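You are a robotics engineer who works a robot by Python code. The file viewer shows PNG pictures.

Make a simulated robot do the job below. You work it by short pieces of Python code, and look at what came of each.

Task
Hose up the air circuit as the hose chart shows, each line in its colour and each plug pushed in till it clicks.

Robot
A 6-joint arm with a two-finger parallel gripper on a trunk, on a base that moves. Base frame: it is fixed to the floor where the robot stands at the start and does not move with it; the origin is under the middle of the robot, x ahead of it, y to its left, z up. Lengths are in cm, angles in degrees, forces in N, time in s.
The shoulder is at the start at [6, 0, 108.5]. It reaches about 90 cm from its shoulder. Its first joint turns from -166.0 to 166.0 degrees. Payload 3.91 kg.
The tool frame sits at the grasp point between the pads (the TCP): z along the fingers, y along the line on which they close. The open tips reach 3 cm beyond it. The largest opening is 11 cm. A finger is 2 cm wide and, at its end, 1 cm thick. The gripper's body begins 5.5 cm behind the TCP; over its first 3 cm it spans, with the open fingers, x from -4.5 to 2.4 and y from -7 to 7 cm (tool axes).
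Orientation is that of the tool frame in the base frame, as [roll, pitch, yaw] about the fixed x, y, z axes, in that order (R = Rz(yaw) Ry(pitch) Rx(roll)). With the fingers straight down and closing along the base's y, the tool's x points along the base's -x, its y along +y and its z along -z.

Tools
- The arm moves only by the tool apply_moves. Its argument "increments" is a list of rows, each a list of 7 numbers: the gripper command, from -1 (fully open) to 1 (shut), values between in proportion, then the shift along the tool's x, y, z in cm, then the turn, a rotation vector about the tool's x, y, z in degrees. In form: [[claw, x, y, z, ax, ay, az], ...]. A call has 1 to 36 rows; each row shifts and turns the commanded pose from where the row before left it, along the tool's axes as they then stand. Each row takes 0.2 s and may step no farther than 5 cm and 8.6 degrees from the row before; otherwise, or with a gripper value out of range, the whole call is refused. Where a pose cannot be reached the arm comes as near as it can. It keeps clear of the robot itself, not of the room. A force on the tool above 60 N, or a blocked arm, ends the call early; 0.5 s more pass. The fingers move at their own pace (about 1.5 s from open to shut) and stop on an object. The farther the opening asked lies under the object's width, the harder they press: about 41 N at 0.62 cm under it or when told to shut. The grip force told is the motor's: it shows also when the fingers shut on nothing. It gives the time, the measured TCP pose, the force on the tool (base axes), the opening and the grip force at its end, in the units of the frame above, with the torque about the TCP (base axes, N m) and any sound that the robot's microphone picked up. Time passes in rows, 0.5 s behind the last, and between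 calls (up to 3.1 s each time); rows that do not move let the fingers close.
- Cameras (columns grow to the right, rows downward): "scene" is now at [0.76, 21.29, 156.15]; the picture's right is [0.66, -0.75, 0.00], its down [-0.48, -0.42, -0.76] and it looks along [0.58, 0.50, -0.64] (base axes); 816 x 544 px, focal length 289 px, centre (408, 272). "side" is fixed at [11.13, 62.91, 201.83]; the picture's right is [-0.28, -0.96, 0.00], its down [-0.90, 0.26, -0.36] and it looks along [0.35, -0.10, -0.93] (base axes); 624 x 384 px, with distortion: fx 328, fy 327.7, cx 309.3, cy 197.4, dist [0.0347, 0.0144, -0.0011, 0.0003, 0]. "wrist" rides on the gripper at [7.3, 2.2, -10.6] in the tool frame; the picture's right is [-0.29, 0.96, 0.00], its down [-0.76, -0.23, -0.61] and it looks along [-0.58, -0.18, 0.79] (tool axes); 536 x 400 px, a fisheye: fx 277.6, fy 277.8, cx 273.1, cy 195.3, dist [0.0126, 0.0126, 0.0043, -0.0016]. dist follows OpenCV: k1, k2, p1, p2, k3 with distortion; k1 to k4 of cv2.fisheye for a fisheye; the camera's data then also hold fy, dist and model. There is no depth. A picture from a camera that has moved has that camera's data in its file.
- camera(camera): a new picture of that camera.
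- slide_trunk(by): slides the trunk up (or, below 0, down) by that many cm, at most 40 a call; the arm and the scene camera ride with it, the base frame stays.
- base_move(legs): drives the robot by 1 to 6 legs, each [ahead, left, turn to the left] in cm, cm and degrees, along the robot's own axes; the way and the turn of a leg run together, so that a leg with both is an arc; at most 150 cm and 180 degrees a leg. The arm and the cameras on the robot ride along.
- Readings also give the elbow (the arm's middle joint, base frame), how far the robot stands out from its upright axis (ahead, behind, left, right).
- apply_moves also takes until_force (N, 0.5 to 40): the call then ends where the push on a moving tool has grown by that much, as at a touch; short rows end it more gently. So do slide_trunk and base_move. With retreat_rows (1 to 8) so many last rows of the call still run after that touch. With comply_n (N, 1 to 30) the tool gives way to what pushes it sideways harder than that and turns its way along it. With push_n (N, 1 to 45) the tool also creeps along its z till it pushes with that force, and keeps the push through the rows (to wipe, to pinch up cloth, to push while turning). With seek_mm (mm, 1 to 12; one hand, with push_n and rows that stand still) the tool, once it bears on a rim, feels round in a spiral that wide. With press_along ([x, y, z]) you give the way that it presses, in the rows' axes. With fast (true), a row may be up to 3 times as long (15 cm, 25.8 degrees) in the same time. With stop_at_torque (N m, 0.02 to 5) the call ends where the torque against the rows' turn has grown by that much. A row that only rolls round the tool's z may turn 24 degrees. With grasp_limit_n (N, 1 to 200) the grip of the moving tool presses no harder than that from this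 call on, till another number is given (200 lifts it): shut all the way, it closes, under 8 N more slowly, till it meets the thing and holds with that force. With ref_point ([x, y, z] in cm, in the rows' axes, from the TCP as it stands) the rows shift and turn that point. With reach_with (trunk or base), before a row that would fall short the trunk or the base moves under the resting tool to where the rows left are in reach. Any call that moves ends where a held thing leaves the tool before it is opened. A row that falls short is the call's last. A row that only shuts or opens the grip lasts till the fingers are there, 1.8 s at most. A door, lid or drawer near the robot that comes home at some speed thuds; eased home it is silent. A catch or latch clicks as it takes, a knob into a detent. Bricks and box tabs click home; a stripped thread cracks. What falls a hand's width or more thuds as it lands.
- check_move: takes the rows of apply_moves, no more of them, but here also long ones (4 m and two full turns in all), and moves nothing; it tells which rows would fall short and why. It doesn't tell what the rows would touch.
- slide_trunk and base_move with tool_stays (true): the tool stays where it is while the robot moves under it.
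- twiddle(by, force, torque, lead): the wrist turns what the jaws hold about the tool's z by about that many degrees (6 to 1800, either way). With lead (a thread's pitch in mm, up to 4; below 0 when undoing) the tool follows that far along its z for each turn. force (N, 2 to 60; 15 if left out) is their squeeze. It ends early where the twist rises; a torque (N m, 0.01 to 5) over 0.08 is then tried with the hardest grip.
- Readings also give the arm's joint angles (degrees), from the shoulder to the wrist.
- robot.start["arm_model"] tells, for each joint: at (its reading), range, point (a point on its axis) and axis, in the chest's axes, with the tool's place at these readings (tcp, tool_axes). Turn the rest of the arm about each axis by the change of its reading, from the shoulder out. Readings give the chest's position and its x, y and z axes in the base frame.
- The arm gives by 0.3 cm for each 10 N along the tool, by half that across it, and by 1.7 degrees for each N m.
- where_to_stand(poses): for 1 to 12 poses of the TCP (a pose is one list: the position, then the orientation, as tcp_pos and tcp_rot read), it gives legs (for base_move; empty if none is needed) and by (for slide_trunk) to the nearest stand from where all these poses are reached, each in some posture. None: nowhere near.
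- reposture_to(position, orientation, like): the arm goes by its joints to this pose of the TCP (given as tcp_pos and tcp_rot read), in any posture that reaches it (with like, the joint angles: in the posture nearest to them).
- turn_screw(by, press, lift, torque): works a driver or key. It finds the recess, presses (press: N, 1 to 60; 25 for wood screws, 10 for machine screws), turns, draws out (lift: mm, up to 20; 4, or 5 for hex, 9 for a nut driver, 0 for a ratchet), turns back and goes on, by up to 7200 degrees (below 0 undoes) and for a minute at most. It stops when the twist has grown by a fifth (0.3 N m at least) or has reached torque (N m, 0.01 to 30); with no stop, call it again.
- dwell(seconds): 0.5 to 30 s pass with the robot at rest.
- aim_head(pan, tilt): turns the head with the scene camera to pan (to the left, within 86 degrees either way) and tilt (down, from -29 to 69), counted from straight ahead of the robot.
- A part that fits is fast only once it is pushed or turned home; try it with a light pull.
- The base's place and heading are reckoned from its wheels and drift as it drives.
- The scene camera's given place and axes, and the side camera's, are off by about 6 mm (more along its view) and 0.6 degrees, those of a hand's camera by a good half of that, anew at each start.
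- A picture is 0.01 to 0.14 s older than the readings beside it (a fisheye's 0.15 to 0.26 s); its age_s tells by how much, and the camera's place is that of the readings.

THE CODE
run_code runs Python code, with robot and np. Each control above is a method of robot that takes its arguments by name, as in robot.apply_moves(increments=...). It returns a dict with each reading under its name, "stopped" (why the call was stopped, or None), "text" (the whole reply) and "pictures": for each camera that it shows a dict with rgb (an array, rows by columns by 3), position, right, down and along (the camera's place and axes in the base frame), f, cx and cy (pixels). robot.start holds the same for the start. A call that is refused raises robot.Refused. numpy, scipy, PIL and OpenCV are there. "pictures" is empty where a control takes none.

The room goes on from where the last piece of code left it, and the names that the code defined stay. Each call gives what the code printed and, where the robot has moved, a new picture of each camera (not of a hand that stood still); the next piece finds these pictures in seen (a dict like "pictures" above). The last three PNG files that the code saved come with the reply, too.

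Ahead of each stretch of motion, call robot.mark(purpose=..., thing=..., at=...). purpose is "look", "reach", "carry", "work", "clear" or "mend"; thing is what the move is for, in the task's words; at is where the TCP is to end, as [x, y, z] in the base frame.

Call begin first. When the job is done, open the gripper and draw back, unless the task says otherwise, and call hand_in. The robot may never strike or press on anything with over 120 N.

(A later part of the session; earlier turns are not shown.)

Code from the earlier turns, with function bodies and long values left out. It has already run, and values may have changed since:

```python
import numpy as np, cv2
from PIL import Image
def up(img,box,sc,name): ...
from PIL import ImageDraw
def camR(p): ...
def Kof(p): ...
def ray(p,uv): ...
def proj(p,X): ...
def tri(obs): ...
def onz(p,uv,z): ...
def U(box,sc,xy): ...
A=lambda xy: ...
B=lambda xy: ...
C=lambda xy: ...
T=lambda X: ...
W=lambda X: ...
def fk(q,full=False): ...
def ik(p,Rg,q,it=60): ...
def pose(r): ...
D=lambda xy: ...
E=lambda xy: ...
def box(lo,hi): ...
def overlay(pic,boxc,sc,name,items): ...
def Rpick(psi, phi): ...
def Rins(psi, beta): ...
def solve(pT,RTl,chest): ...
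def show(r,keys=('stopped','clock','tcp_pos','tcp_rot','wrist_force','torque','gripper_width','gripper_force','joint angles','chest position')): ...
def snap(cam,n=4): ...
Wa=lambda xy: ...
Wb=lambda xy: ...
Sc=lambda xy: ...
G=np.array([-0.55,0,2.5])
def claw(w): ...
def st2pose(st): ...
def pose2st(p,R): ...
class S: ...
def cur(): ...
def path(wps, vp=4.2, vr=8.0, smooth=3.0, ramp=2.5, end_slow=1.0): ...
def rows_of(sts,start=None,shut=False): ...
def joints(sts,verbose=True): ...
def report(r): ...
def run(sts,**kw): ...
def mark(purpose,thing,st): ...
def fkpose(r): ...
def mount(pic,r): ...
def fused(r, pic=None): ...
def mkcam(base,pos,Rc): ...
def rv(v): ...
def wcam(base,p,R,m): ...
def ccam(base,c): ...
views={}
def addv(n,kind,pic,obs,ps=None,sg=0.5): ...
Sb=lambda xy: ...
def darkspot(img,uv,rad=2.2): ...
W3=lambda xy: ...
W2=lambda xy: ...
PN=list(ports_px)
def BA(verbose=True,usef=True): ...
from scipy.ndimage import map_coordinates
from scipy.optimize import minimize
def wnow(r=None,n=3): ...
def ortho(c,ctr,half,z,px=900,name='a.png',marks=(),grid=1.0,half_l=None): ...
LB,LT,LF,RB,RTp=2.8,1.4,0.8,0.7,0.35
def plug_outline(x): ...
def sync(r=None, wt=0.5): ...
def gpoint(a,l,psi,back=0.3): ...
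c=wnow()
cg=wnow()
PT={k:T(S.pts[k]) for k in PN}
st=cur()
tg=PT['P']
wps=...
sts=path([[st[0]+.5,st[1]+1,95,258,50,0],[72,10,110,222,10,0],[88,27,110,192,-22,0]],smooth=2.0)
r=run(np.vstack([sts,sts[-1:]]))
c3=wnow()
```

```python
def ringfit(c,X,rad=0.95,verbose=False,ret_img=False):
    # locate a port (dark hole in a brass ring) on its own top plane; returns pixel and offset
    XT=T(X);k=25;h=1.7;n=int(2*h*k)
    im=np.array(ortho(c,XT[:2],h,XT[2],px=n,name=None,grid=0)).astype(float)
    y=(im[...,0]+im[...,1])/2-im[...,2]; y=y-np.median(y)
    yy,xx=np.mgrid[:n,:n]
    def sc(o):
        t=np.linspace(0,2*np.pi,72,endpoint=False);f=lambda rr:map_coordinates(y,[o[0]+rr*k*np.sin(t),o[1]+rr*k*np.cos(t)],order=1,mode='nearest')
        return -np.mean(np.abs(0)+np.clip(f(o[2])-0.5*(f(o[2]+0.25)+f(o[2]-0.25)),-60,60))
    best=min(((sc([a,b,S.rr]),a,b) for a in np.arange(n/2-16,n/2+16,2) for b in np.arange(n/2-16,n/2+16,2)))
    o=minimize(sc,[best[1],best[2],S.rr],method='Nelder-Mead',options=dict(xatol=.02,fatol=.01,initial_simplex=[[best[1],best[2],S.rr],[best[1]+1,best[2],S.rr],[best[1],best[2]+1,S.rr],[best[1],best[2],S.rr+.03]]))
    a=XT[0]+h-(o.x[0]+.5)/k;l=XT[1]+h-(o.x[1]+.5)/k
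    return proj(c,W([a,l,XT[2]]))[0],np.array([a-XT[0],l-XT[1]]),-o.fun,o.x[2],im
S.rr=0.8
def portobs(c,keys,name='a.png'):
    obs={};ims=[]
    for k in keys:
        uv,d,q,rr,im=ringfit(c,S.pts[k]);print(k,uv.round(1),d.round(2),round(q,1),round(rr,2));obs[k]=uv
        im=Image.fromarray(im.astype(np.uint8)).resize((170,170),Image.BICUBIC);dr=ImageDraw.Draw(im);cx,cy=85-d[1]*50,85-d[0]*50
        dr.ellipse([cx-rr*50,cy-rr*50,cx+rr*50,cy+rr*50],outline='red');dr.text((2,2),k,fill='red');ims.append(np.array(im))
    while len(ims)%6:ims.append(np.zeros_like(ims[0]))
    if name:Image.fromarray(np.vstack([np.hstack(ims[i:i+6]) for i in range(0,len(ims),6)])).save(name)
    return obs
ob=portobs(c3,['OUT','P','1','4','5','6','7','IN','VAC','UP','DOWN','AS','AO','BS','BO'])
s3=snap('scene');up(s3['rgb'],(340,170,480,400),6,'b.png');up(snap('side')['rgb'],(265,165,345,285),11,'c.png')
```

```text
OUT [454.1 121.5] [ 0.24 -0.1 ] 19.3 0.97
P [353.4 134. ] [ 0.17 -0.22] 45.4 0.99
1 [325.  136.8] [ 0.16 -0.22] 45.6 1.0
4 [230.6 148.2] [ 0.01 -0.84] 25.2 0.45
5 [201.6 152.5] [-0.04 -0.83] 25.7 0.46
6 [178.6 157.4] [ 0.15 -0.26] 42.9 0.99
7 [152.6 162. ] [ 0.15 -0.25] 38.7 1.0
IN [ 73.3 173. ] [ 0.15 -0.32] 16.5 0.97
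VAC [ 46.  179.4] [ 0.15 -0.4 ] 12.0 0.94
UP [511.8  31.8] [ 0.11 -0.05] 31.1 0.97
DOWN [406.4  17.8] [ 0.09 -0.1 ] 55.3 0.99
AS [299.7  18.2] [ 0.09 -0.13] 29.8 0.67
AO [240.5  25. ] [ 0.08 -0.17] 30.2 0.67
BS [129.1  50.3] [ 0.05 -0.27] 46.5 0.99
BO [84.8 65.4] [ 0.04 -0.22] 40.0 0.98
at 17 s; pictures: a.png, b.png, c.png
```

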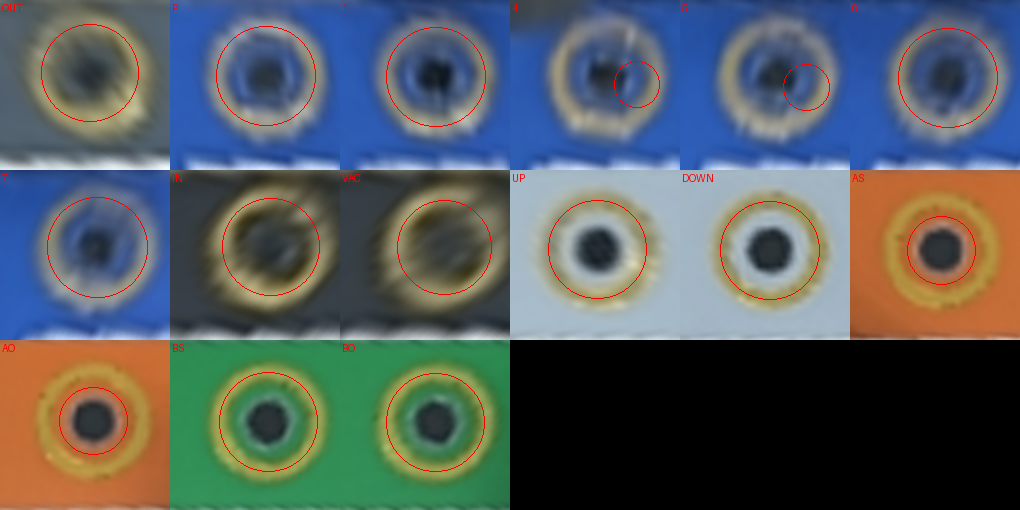

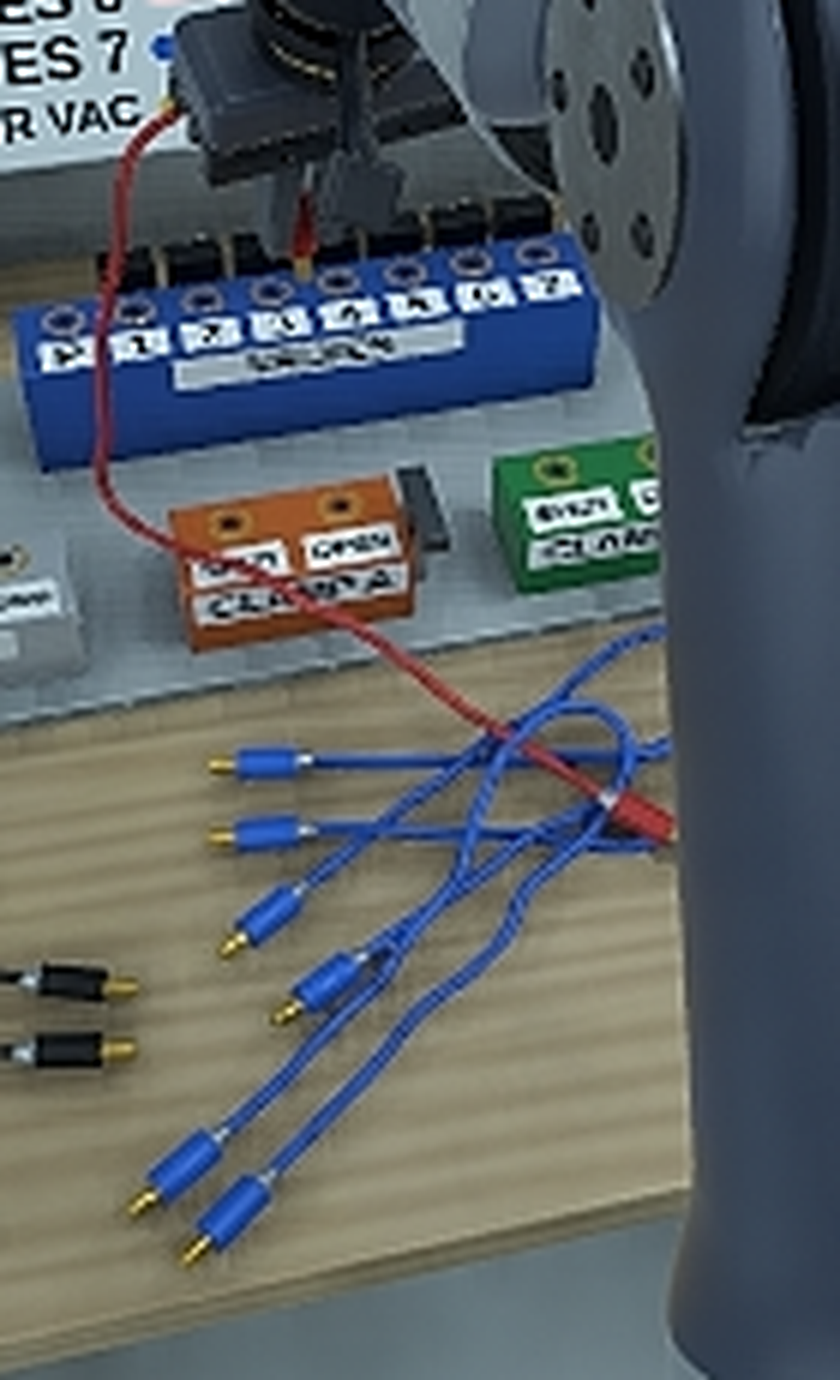

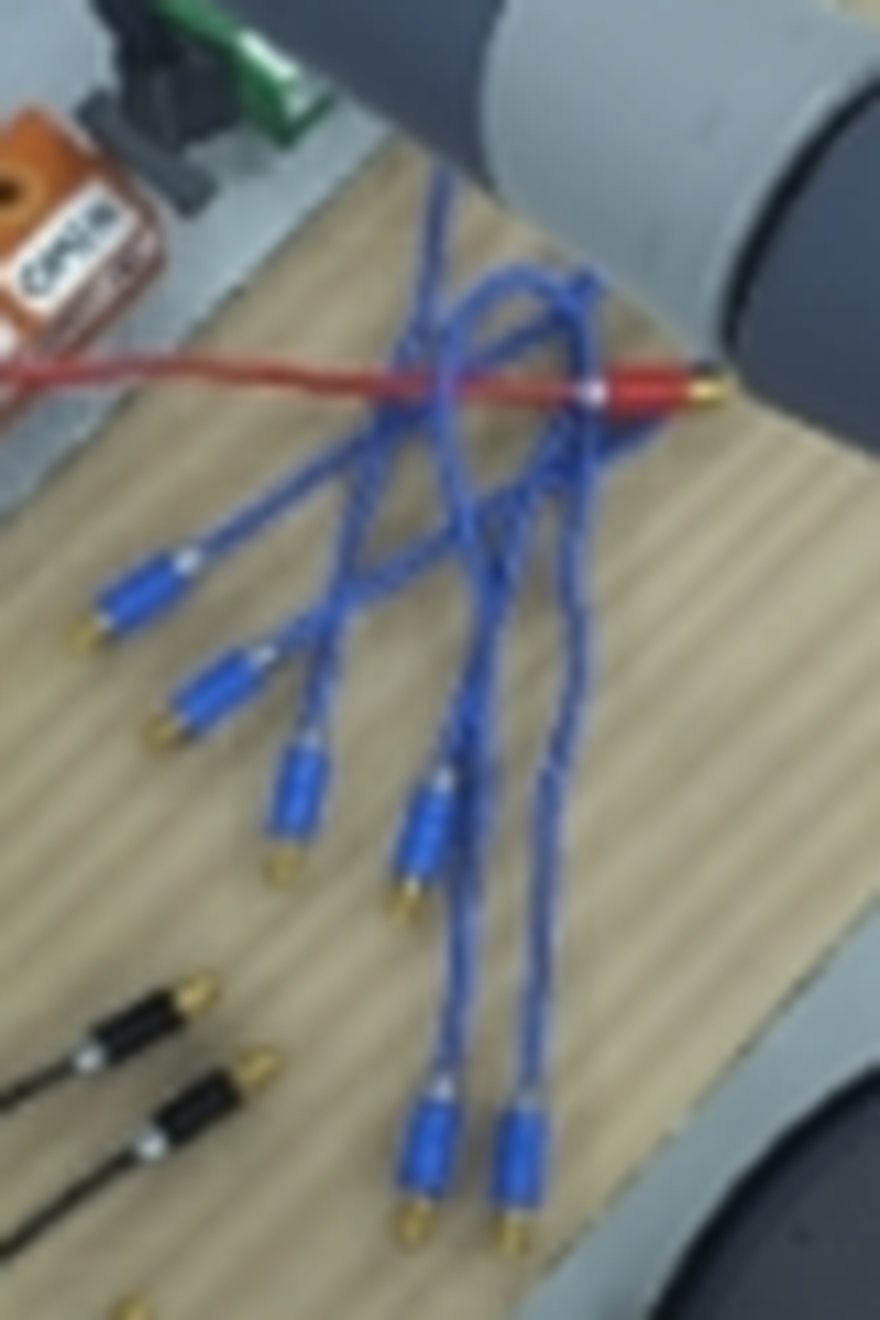

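```python
S.rr=0.99
ob=portobs(c3,['OUT','P','1','4','5','6','7','IN','VAC','UP','DOWN','AS','AO','BS','BO'],name=None)
addv('w3','wrist',c3['raw'],ob,c3['tool'],sg=0.25)
BA();PT={k:T(S.pts[k]) for k in PN}
sync(wt=0.6)
tg=PT['P'];print(tg)
sts=path([[tg[0]-2,tg[1]-1.5,107,181,-34,0],[tg[0],tg[1],104,180,-35,0],[tg[0],tg[1],100.8,180,-35,0]],smooth=1.2)
r=run(np.vstack([sts,sts[-1:]]))
c4=wnow();up(c4['rgb'],(130,40,410,260),5,'a.png');up(snap('side')['rgb'],(170,110,380,300),6,'b.png')
```

```text
OUT [454.1 121.5] [ 0.24 -0.1 ] 19.3 0.97
P [353.4 134. ] [ 0.17 -0.22] 45.4 0.99
1 [325.  136.8] [ 0.16 -0.22] 45.6 1.0
4 [235.5 148.3] [ 0.15 -0.24] 46.0 0.99
5 [206.3 152.8] [ 0.16 -0.25] 44.6 0.99
6 [178.6 157.4] [ 0.14 -0.26] 42.9 0.99
7 [152.6 162. ] [ 0.15 -0.25] 38.7 1.0
IN [ 73.3 173. ] [ 0.15 -0.32] 16.5 0.97
VAC [ 46.  179.4] [ 0.15 -0.4 ] 12.0 0.94
UP [511.8  31.8] [ 0.11 -0.05] 31.1 0.97
DOWN [406.4  17.8] [ 0.09 -0.1 ] 55.3 0.99
AS [299.3  21.7] [ 0.46 -0.18] 9.8 1.0
AO [240.3  28.6] [ 0.47 -0.24] 9.6 1.04
BS [129.1  50.3] [ 0.05 -0.27] 46.5 0.99
BO [84.8 65.4] [ 0.04 -0.22] 40.0 0.98
s0 [-0.01  0.81 -0.02 -0.14  0.4   0.11] rms 0.27 worst k1a 0.7
side [0.18 1.24 0.52 0.57 0.34 0.56] rms 0.3 worst b2a 0.8
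s2 [ 0.09  0.73  0.06 -0.03 -0.36 -0.18] rms 0.16 worst AS 0.5
w1 [ 0.   -0.03  0.05 -0.03 -0.02  0.01] rms 0.32 worst AS 0.7
w2 [ 0.01  0.01  0.01  0.03 -0.02 -0.06] rms 0.46 worst CUPS 0.9
w0 [-0.19  0.94 -0.37  0.39 -0.14  0.54] rms 0.29 worst AO 0.9
w3 [-0.01  0.01 -0.07 -0.01 -0.01  0.03] rms 0.41 worst AO 1.7
finger [[0.5, 0.3], [-0.1, 0.7], [-0.5, -0.4], [1.3, -0.6], [1.1, -0.1], [-1.6, 0.3]] [0.96360973 2.78233516]
mount [0.23 0.19 0.25 0.53 0.34 0.1 ] +- [0.07 0.05 0.13 0.21 0.11 0.12]
OUT [101.56  54.63  94.96] [0.15 0.19 0.24]
P [101.68  37.88  95.96] [0.15 0.13 0.23]
1 [101.71  34.07  95.96] [0.15 0.12 0.23]
2 [101.74  30.26  95.96] [0.15 0.11 0.23]
3 [101.77  26.44  95.96] [0.16 0.1  0.23]
4 [101.79  22.63  95.96] [0.17 0.09 0.23]
5 [101.82  18.82  95.96] [0.17 0.09 0.23]
6 [101.85  15.    95.96] [0.18 0.08 0.23]
7 [101.88  11.19  95.96] [0.19 0.08 0.23]
IN [101.98  -3.33  94.96] [0.24 0.09 0.24]
VAC [102.02  -9.71  94.96] [0.26 0.11 0.24]
UP [86.52 58.54 93.52] [0.14 0.17 0.23]
DOWN [86.63 42.47 93.53] [0.12 0.12 0.23]
AS [86.88 31.19 93.56] [0.13 0.09 0.24]
AO [86.94 25.59 93.54] [0.14 0.08 0.24]
BS [86.85 14.21 93.5 ] [0.15 0.07 0.23]
BO [86.91  8.57 93.48] [0.16 0.08 0.23]
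CUPS [87.02 -5.37 93.46] [0.19 0.11 0.22]
tip z 88.68
[101.68333679  37.88100876  95.96324215]
t 19.3 stop None | meas [101.74  38.15 100.87 180.13 -35.1 ] d [ 0.05  0.27  0.07  0.13 -0.1 ] | F [-0.4  0.5 -0.6] Tq [-0.02 -0.01  0.01] w 1.31 41.1 | q [-13.1, 58.4, 0.0, 44.8, -12.1, 43.1, 20.8] chest z 108.44
   + joints allow a turn about the tool's z of [150.0, -190.0]
at 20 s; pictures: scene, wrist, side, a.png, b.png
```

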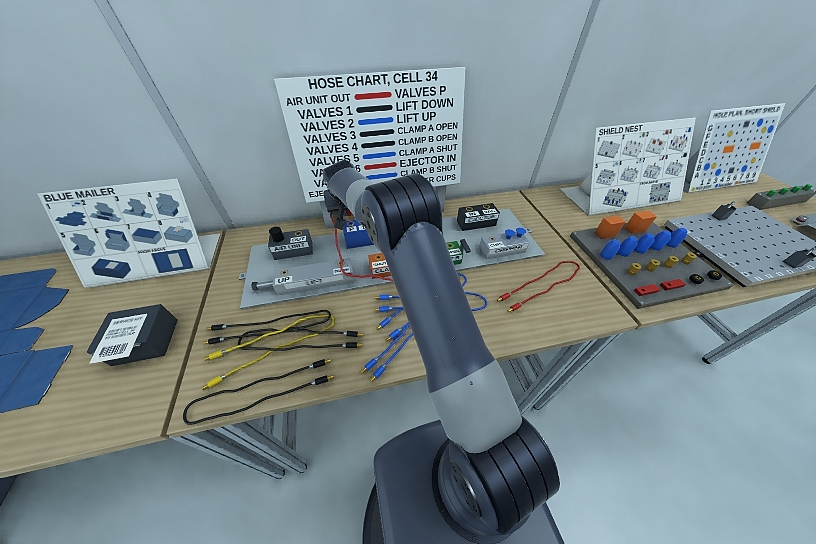

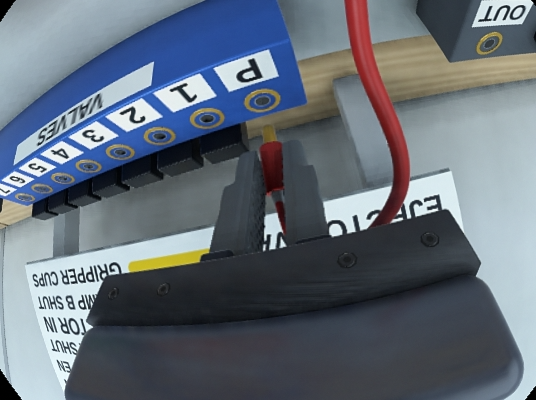

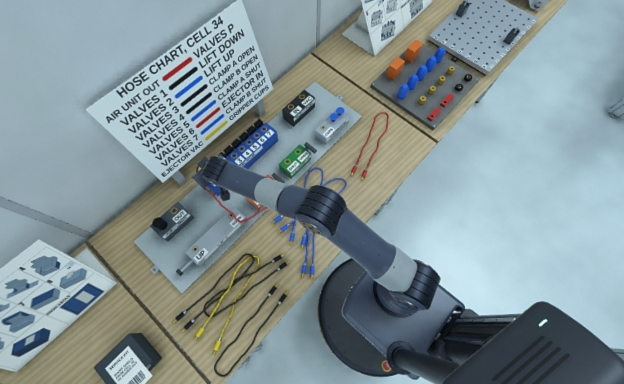

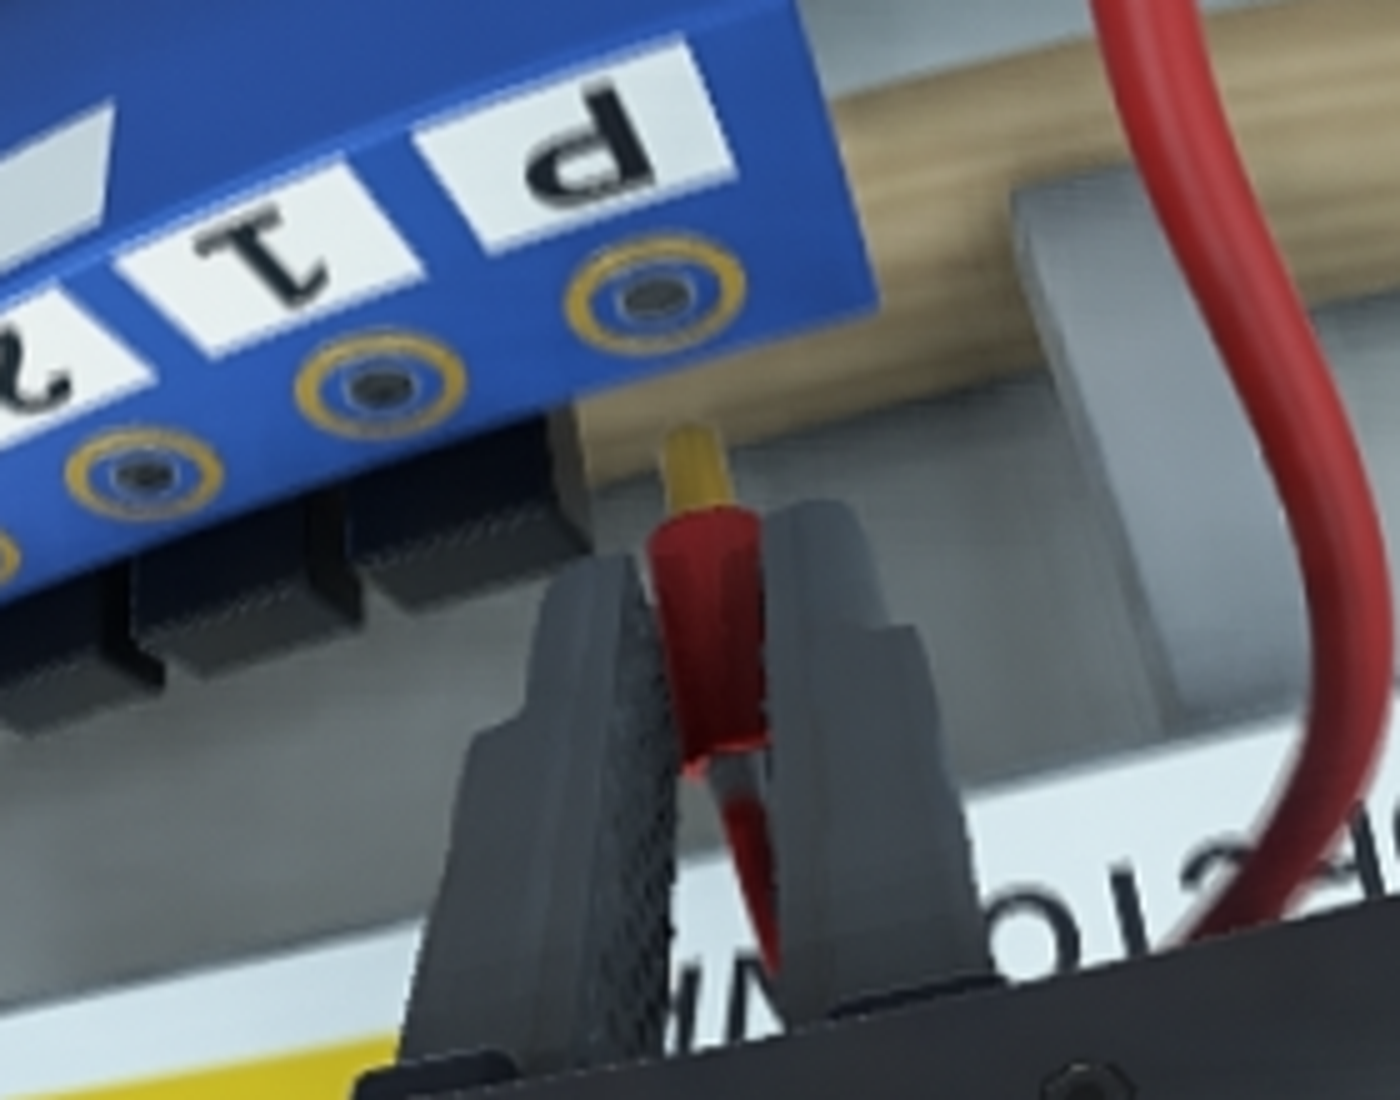

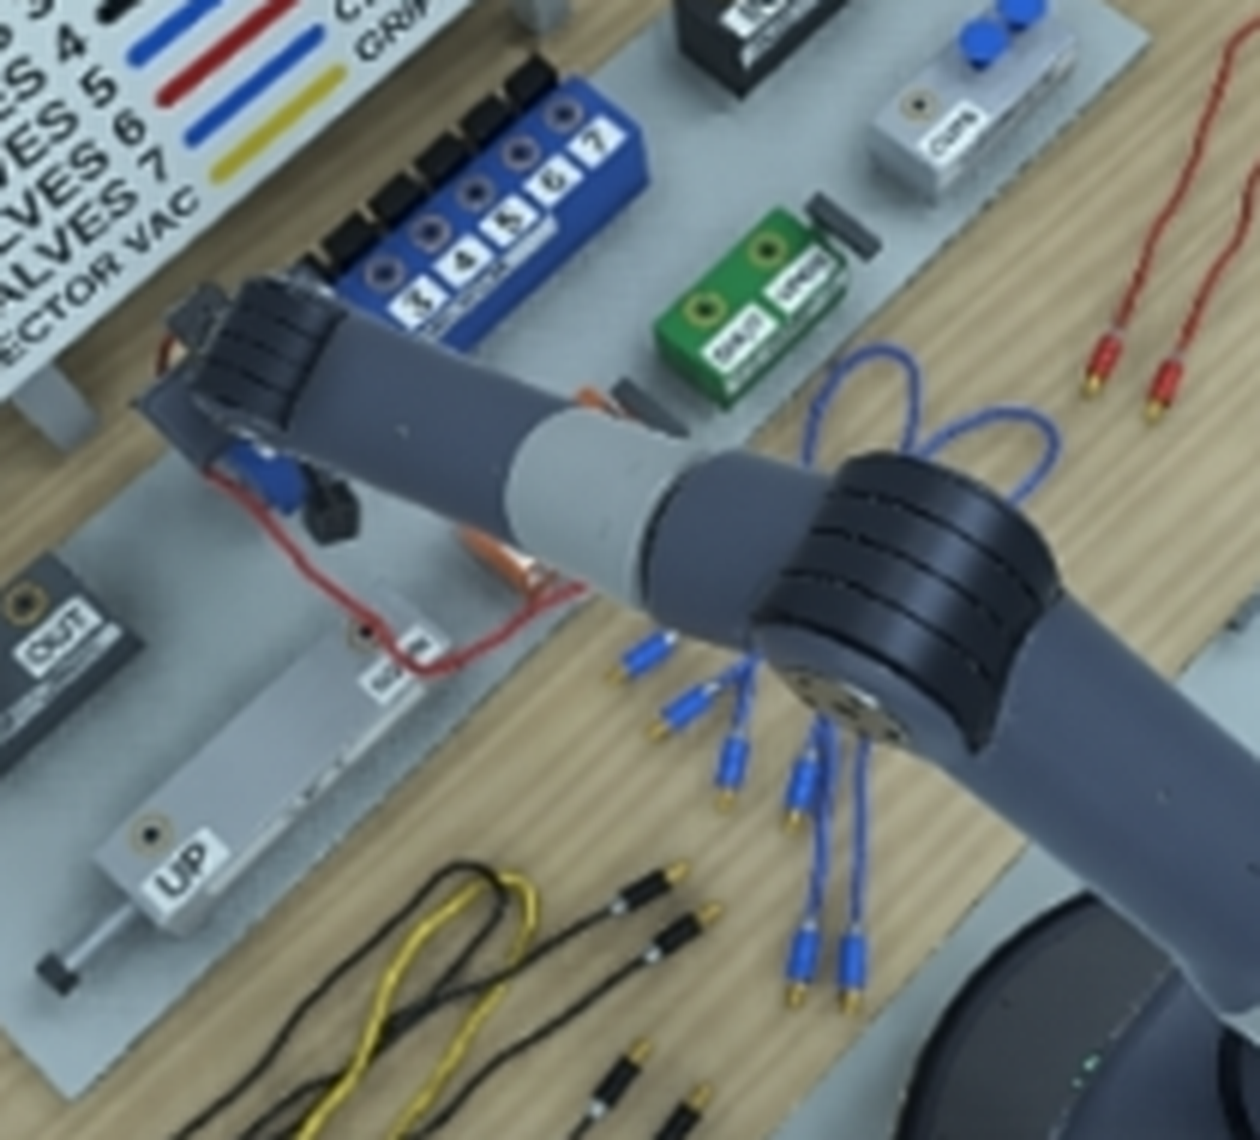

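```python
views['w3']['obs']['AS']=(np.array([299.7,18.2]),0.3);views['w3']['obs']['AO']=(np.array([240.5,25.0]),0.3)
ob=portobs(c4,['OUT','P','1','2','3','4','5','6'],name='b.png')
addv('w4','wrist',c4['raw'],ob,c4['tool'],sg=0.25)
BA();PT={k:T(S.pts[k]) for k in PN}
def plug_circles(ds,dy,dn,phi,yaw=0):
    f=np.radians(phi);ax=np.array([np.cos(f),0,np.sin(f)]);n=np.array([np.sin(f),0,-np.cos(f)]);y=np.array([0,1.,0])
    o=G+dy*y+dn*n;ax=ax+np.radians(yaw)*y;t=np.linspace(0,2*np.pi,25);out=[]
    for s_,rr in [(LT+LB/2,0.22),(LT+LB/2-0.25,0.36),(LB/2,0.36),(LB/2,RB),(-LB/2,RB),(-LB/2-LF,.3)]:
        out.append(o+ax*(s_+ds)+rr*(np.outer(np.cos(t),n)+np.outer(np.sin(t),y)))
    return out,o+ax*(LT+LB/2+ds)
def inhand_overlay(c,par,name='a.png',box=(225,85,325,215),sc=9,port=None):
    ct=wcam(c['raw'],np.zeros(3),np.eye(3),S.m);cs,tip=plug_circles(*par)
    it=[(q,[(i,i+1) for i in range(24)],'lime') for q in cs]
    overlay(ct,box,sc,name,it);return tip
tip=inhand_overlay(c4,(0.3,0,0.0,55))
p,R=c4['tool'];cv=S.cv['w4'];p=p+cv[:3];R=rv(cv[3:])@R
print('tip',T(p+R@tip).round(2),'port',PT['P'].round(2),'state',pose2st(p,R).round(2),'cmd',cur().round(2))
```

```text
OUT [487.8  41.3] [-0.18  0.14] 37.8 0.99
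P [260.6  99.1] [-0.14  0.19] 57.9 1.01
1 [205.7 117.1] [-0.12  0.19] 56.1 1.02
2 [158.4 135. ] [-0.09  0.19] 52.5 1.01
3 [119.2 151.1] [-0.09  0.18] 47.9 1.01
4 [ 87.6 165.2] [-0.08  0.19] 41.5 1.02
5 [ 62.2 177.4] [-0.06  0.19] 35.6 1.02
6 [ 41.5 187.8] [-0.06  0.19] 29.6 1.01
s0 [-0.17  0.62 -0.07 -0.19  0.46  0.22] rms 0.25 worst k1a 0.7
side [-0.27  1.09  0.5   0.43  0.45  0.66] rms 0.29 worst b2a 0.8
s2 [-0.1   0.57  0.   -0.09 -0.28 -0.08] rms 0.12 worst k2a 0.4
w1 [-0.01 -0.04  0.06 -0.07 -0.02  0.03] rms 0.29 worst k3a 0.6
w2 [ 0.    0.02  0.01  0.04 -0.03 -0.06] rms 0.47 worst CUPS 0.8
w0 [-0.41  1.02 -0.3   0.6  -0.02  0.66] rms 0.23 worst b2a 0.5
w3 [-0.04  0.04 -0.04 -0.   -0.    0.09] rms 0.05 worst P 0.1
w4 [ 0.05 -0.03 -0.02  0.03  0.01 -0.05] rms 0.06 worst P 0.1
finger [[0.4, 0.3], [-0.2, 0.7], [-0.3, -0.3], [1.4, -0.6], [1.2, -0.1], [-1.4, 0.2]] [0.96262057 2.80736232]
mount [0.18 0.16 0.25 0.31 0.26 0.17] +- [0.06 0.04 0.13 0.15 0.09 0.09]
OUT [101.47  54.79  94.86] [0.12 0.13 0.15]
P [101.64  38.    95.87] [0.12 0.08 0.14]
1 [101.69  34.17  95.87] [0.12 0.07 0.14]
2 [101.73  30.35  95.87] [0.13 0.07 0.14]
3 [101.77  26.53  95.87] [0.13 0.06 0.14]
4 [101.81  22.71  95.87] [0.13 0.06 0.14]
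5 [101.85  18.89  95.87] [0.14 0.06 0.14]
6 [101.89  15.07  95.87] [0.14 0.06 0.14]
7 [101.93  11.25  95.87] [0.15 0.06 0.14]
IN [102.08  -3.3   94.86] [0.18 0.09 0.15]
VAC [102.14  -9.7   94.85] [0.2  0.1  0.16]
UP [86.37 58.63 93.48] [0.11 0.14 0.17]
DOWN [86.53 42.54 93.48] [0.1  0.09 0.17]
AS [86.65 31.3  93.44] [0.11 0.07 0.18]
AO [86.73 25.67 93.44] [0.11 0.06 0.18]
BS [86.84 14.24 93.47] [0.13 0.06 0.18]
BO [86.91  8.6  93.45] [0.14 0.07 0.17]
CUPS [87.03 -5.38 93.38] [0.16 0.1  0.17]
tip z 88.55
tip [101.81  38.11  97.8 ] port [101.64  38.    95.87] state [101.81  38.11 100.9  180.07 -35.06] cmd [101.68  37.88 100.8  180.   -35.  ]
at 20 s; pictures: b.png, a.png
```

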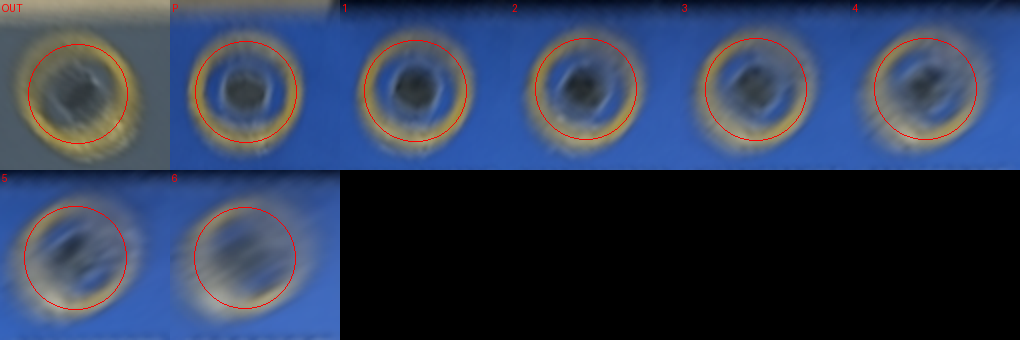

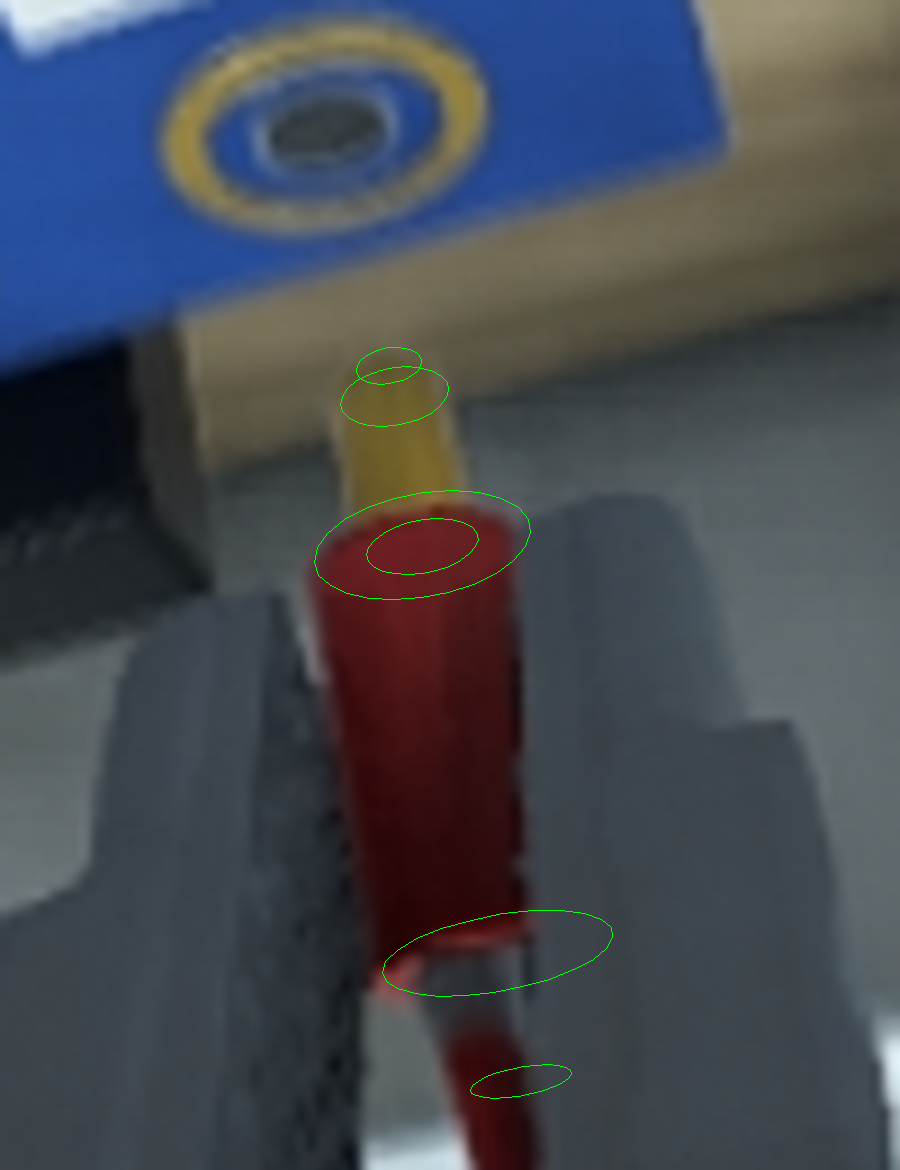

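```python
S.cmd=(p,R)
a,l=101.69,38.0
mark('work','push red plug into VALVES P',[a,l,97.4,180,-35])
r=run([[a,l,z,180,-35,0] for z in [100.4,99.9,99.4,99.1,98.8,98.5,98.25,98.0,97.8,97.6,97.4,97.2,97.0]],until_force=8)
print(r['text'].split('\n')[-3:])
c5=wnow();up(c5['rgb'],(200,60,350,220),7,'a.png');print(pose2st(*c5['tool']))
```

```text
t 21.5 stop stopped in row 7: the force on the tool changed by as much as was asked; the commanded pose now lies on the row's line, as far along as the tool got | meas [101.56  37.87  99.02 180.19 -35.1 ] d [-0.13 -0.13  2.02  0.19 -0.1 ] | F [-0.2 -0.2  1.1] Tq [-0.   -0.04  0.  ] w 1.31 40.6 | q [-13.0, 59.1, 0.0, 46.9, -12.6, 40.4, 21.5] chest z 108.44
   + joints allow a turn about the tool's z of [150.0, -190.0]
   + stopped in row 7 the force on the tool changed by as much as was asked; the commanded pose now lies on the row's line, as far along as the tool got
['chest axes: [[0.8393, 0.5437, -0.0012], [-0.5437, 0.8393, -0.0008], [0.0006, 0.0013, 1.0]]', 'head pan, tilt: [-13.9, 48.0]', "stopped in row 7: the force on the tool changed by as much as was asked; the commanded pose now lies on the row's line, as far along as the tool got"]
[101.5907815   37.88760192  99.07447208 180.12534034 -35.15490039]
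at 22 s; pictures: scene, wrist, side, a.png
```

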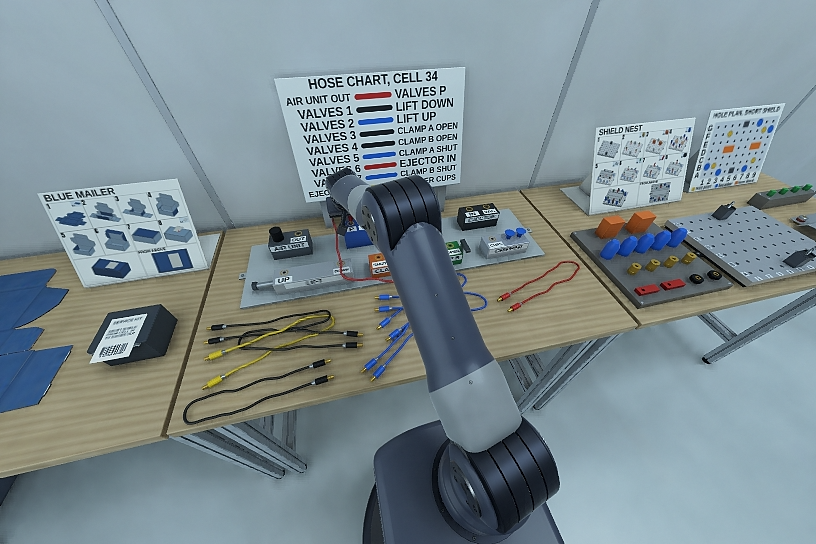

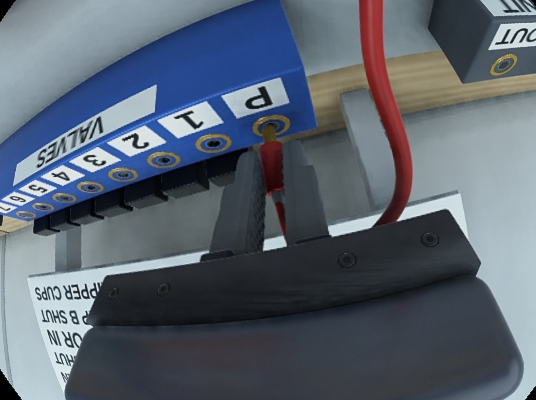

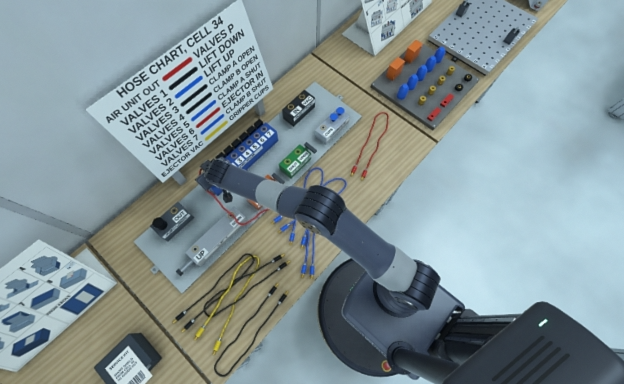

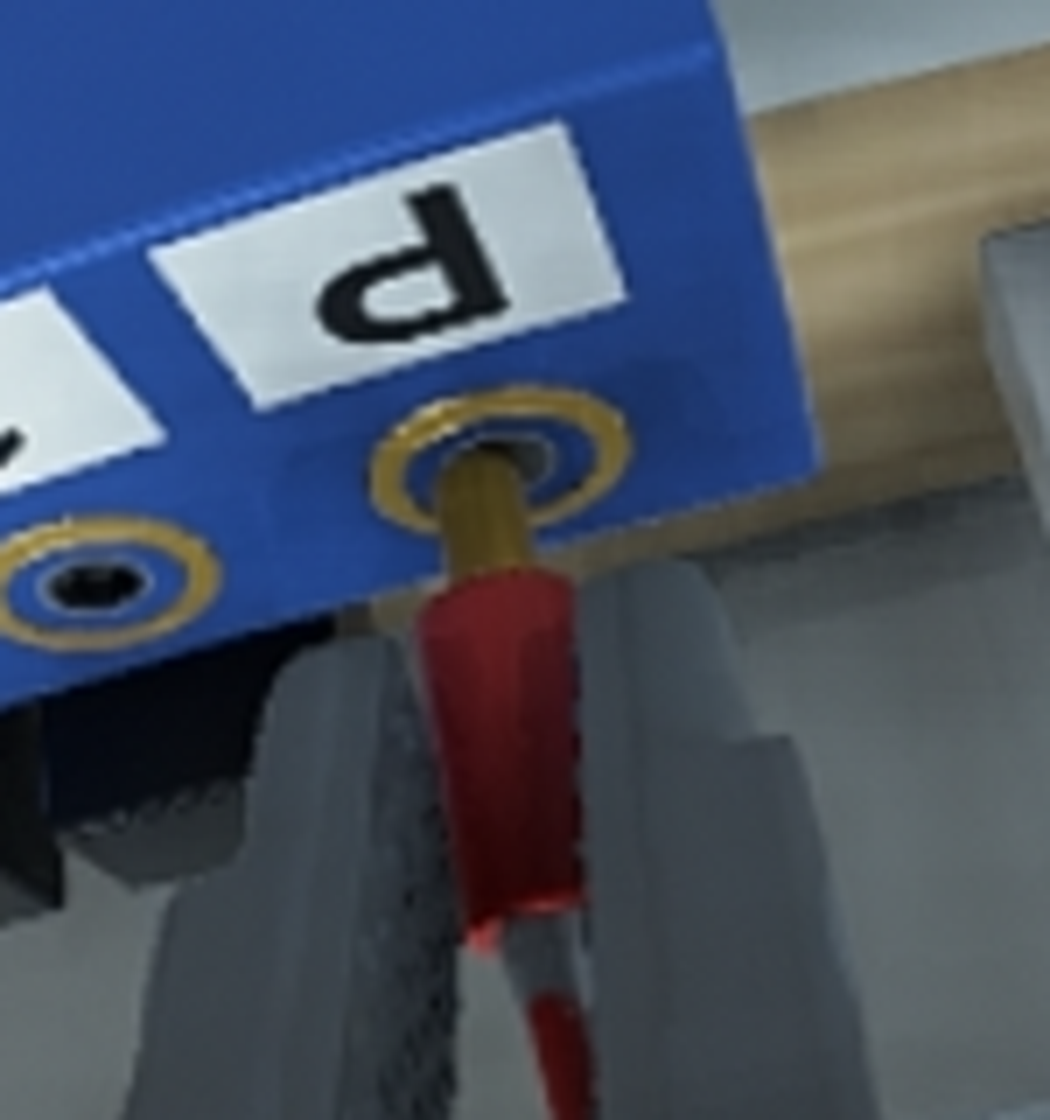

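```python
def ring(X,rr):t=np.linspace(0,2*np.pi,50);return np.c_[X[0]+rr*np.cos(t),X[1]+rr*np.sin(t)]
ob5=portobs(c5,['OUT','P','1','2','3','4'],name=None)
cs,tip=plug_circles(0.2,0,0,55);p,R=c5['tool']
print('tip',T(p+R@tip))
mk=[ring(PT['P'],0.99),ring(PT['P'],0.42)]
for q in cs[:4]:
    mk.append([T(onz(c5,uv,PT['P'][2])) for uv in proj(c5,q@R.T+p)])
ortho(c5,PT['P'][:2]+[1,0],2.6,PT['P'][2],px=1000,marks=mk,grid=0.5)
```

```text
OUT [503.4  64.9] [0.33 0.32] 48.3 1.01
P [270.6 126. ] [0.29 0.  ] 51.5 1.05
1 [213.5 143. ] [ 0.27 -0.  ] 59.2 1.06
2 [163.2 159.6] [ 0.25 -0.08] 56.9 1.05
3 [122.6 174.6] [ 0.27 -0.15] 52.2 1.03
4 [ 90.1 187.2] [ 0.27 -0.18] 44.6 1.03
tip [101.59888664  37.88989764  96.07448391]
at 22 s; pictures: a.png
```

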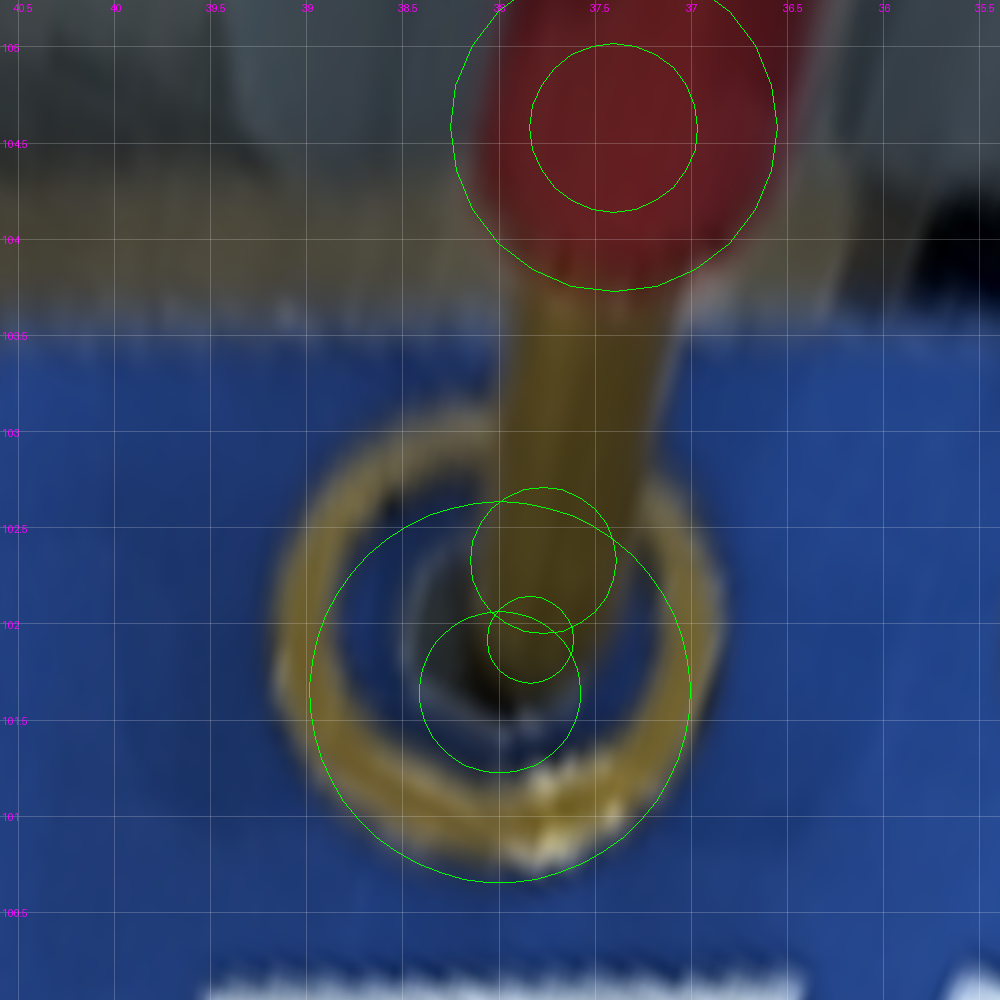

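```python
S.cmd=c5['tool'];st=cur()
r=run([[st[0]+0.03,st[1]+0.22,st[2]+0.08,st[3],st[4],0]])
def press(n=25,seek=3,rows=3):
    p,R=S.cmd;d=R.T@np.array([0,0,-1.])
    kw=dict(seek_mm=seek) if seek else {}
    r=robot.apply_moves(increments=[[1.,0,0,0,0,0,0]]*rows,push_n=n,press_along=[float(v) for v in d],**kw);S.last=r;S.log.append(r);report(r);S.cmd=fused(r);return r
r=press(25,3);print(r['text'])
c6=wnow();up(c6['rgb'],(200,60,350,220),7,'a.png');print(pose2st(*c6['tool']))
```

```text
t 22.3 stop None | meas [101.39  38.05  99.01 180.09 -35.  ] d [-0.23 -0.05 -0.15 -0.04  0.15] | F [-0.1  0.2  0. ] Tq [-0.01 -0.02  0.02] w 1.31 40.8 | q [-13.2, 59.2, 0.0, 46.7, -12.7, 40.6, 21.8] chest z 108.44
   + joints allow a turn about the tool's z of [150.0, -190.0]
t 26.6 stop stopped in row 3: it sank and bears again, or is held from two sides; the commanded pose is now the measured one | meas [101.44  38.07  97.6  179.97 -37.1 ] d [-0.18 -0.04 -1.56 -0.15 -1.95] | F [-3.  -1.4  3. ] Tq [-0.08  0.08  0.04] w 1.3 40.5 | q [-13.3, 59.4, 0.0, 49.7, -14.8, 35.3, 24.2] chest z 108.41
   + mean force [-0.86, -1.02, 8.35]
   + joints allow a turn about the tool's z of [140.0, -190.0]
   + the tool went since the first touch [-0.06, -0.06, -0.7]
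   + heard snap
   + stopped in row 3 it sank and bears again, or is held from two sides; the commanded pose is now the measured one
clock: 26.6
tcp_pos: [64.99, 84.4, 99.26]
tcp_rot: [179.6, 37.1, -148.8]
wrist_force: [-1.8, -2.8, 3.0]
mean force: [-0.86, -1.02, 8.35]
torque: [-0.11, 0.03, 0.04]
gripper_width: 1.3
gripper_force: 40.5
joint angles: [-13.3, 59.4, 0.0, 49.7, -14.8, 35.3, 24.2]
elbow: [33.21, 55.3, 129.48]
joints allow a turn about the tool's z of: [140.0, -190.0]
the tool went since the first touch: [-0.06, -0.06, -0.7]
trunk travel left (down, up): [-52.5, 6.5]
robot x, y, heading: [7.25, 30.72, 33.0]
stands out: [80.1, 29.6, 29.6, 29.6]
chest position: [7.64, 30.95, 108.41]
chest axes: [[0.8393, 0.5437, -0.0007], [-0.5437, 0.8393, -0.0006], [0.0003, 0.0009, 1.0]]
head pan, tilt: [-13.9, 48.0]
heard: snap
stopped in row 3: it sank and bears again, or is held from two sides; the commanded pose is now the measured one
[101.458511    38.14174551  97.61206454 180.01919736 -37.15219669]
at 27 s; pictures: scene, wrist, side, a.png
```

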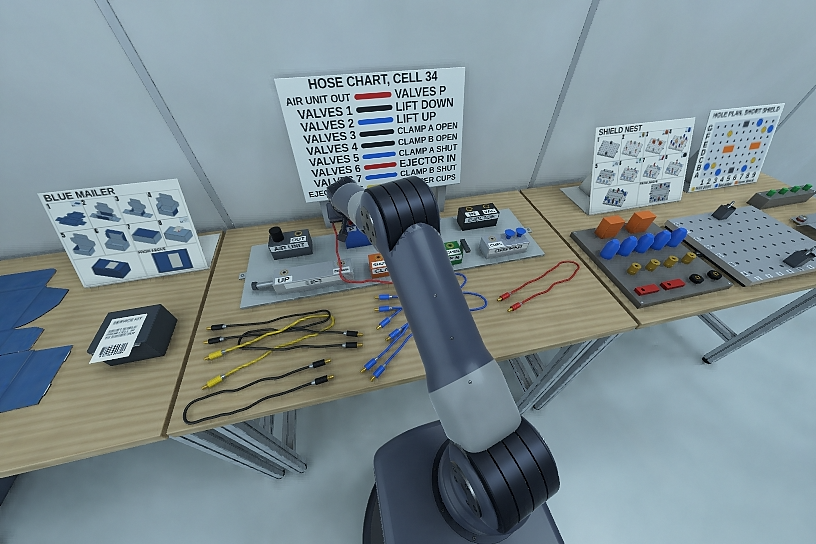

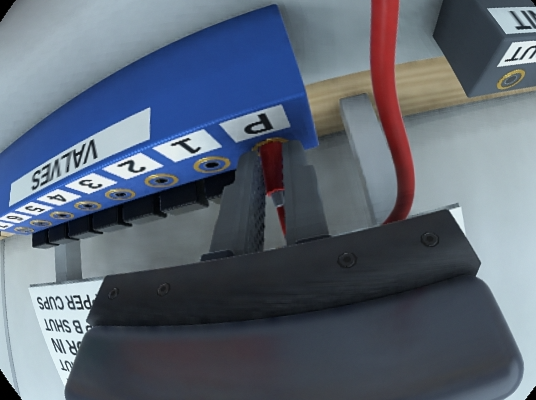

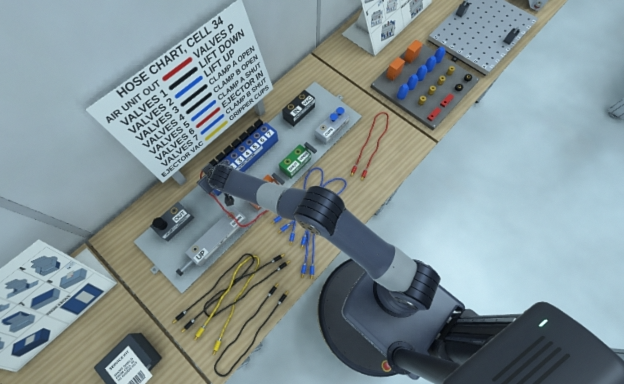

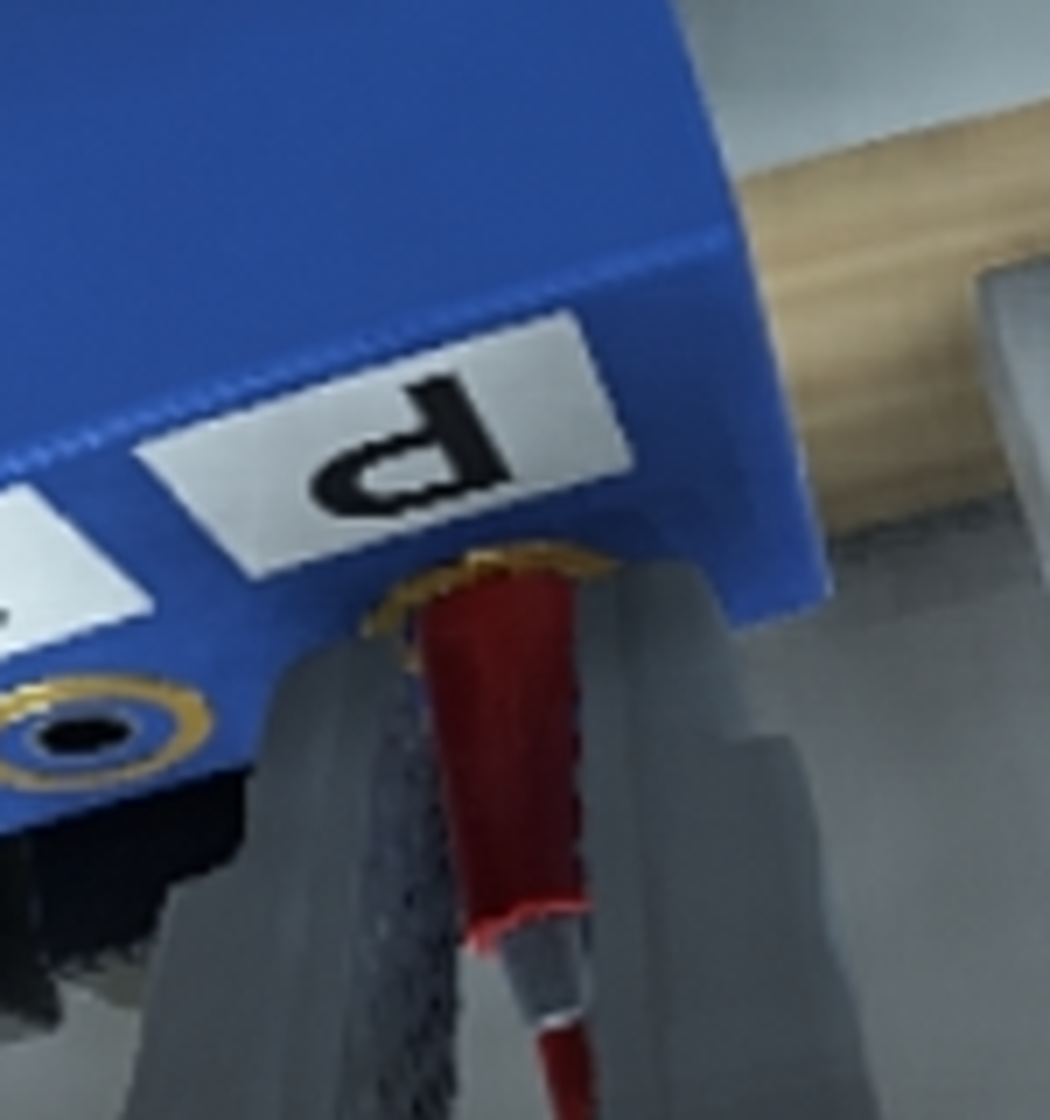

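```python
def pull(n=6,dz=0.5):
    st=cur();z0=st[2]
    r=run([[st[0],st[1],z0+d,st[3],st[4],0] for d in np.arange(0.1,dz+.01,0.1)],until_force=n);S.cmd=fused(r)
    print('pull: rose',round(cur()[2]-z0,2));return r
S.ins={'P':pose2st(*c6['tool'])}
mark('work','light pull on red plug in VALVES P',cur())
r=pull(7)
```

```text
t 27.8 stop None | meas [101.44  38.08  97.6  180.09 -37.2 ] d [-0.    0.01 -0.5   0.12 -0.1 ] | F [-1.3  0.8 -5.7] Tq [-0.04  0.14  0.04] w 1.3 41.4 | q [-13.3, 59.3, 0.0, 50.0, -15.2, 35.3, 24.4] chest z 108.43
   + joints allow a turn about the tool's z of [140.0, -190.0]
pull: rose 0.0
at 28 s; pictures: scene, wrist, side
```

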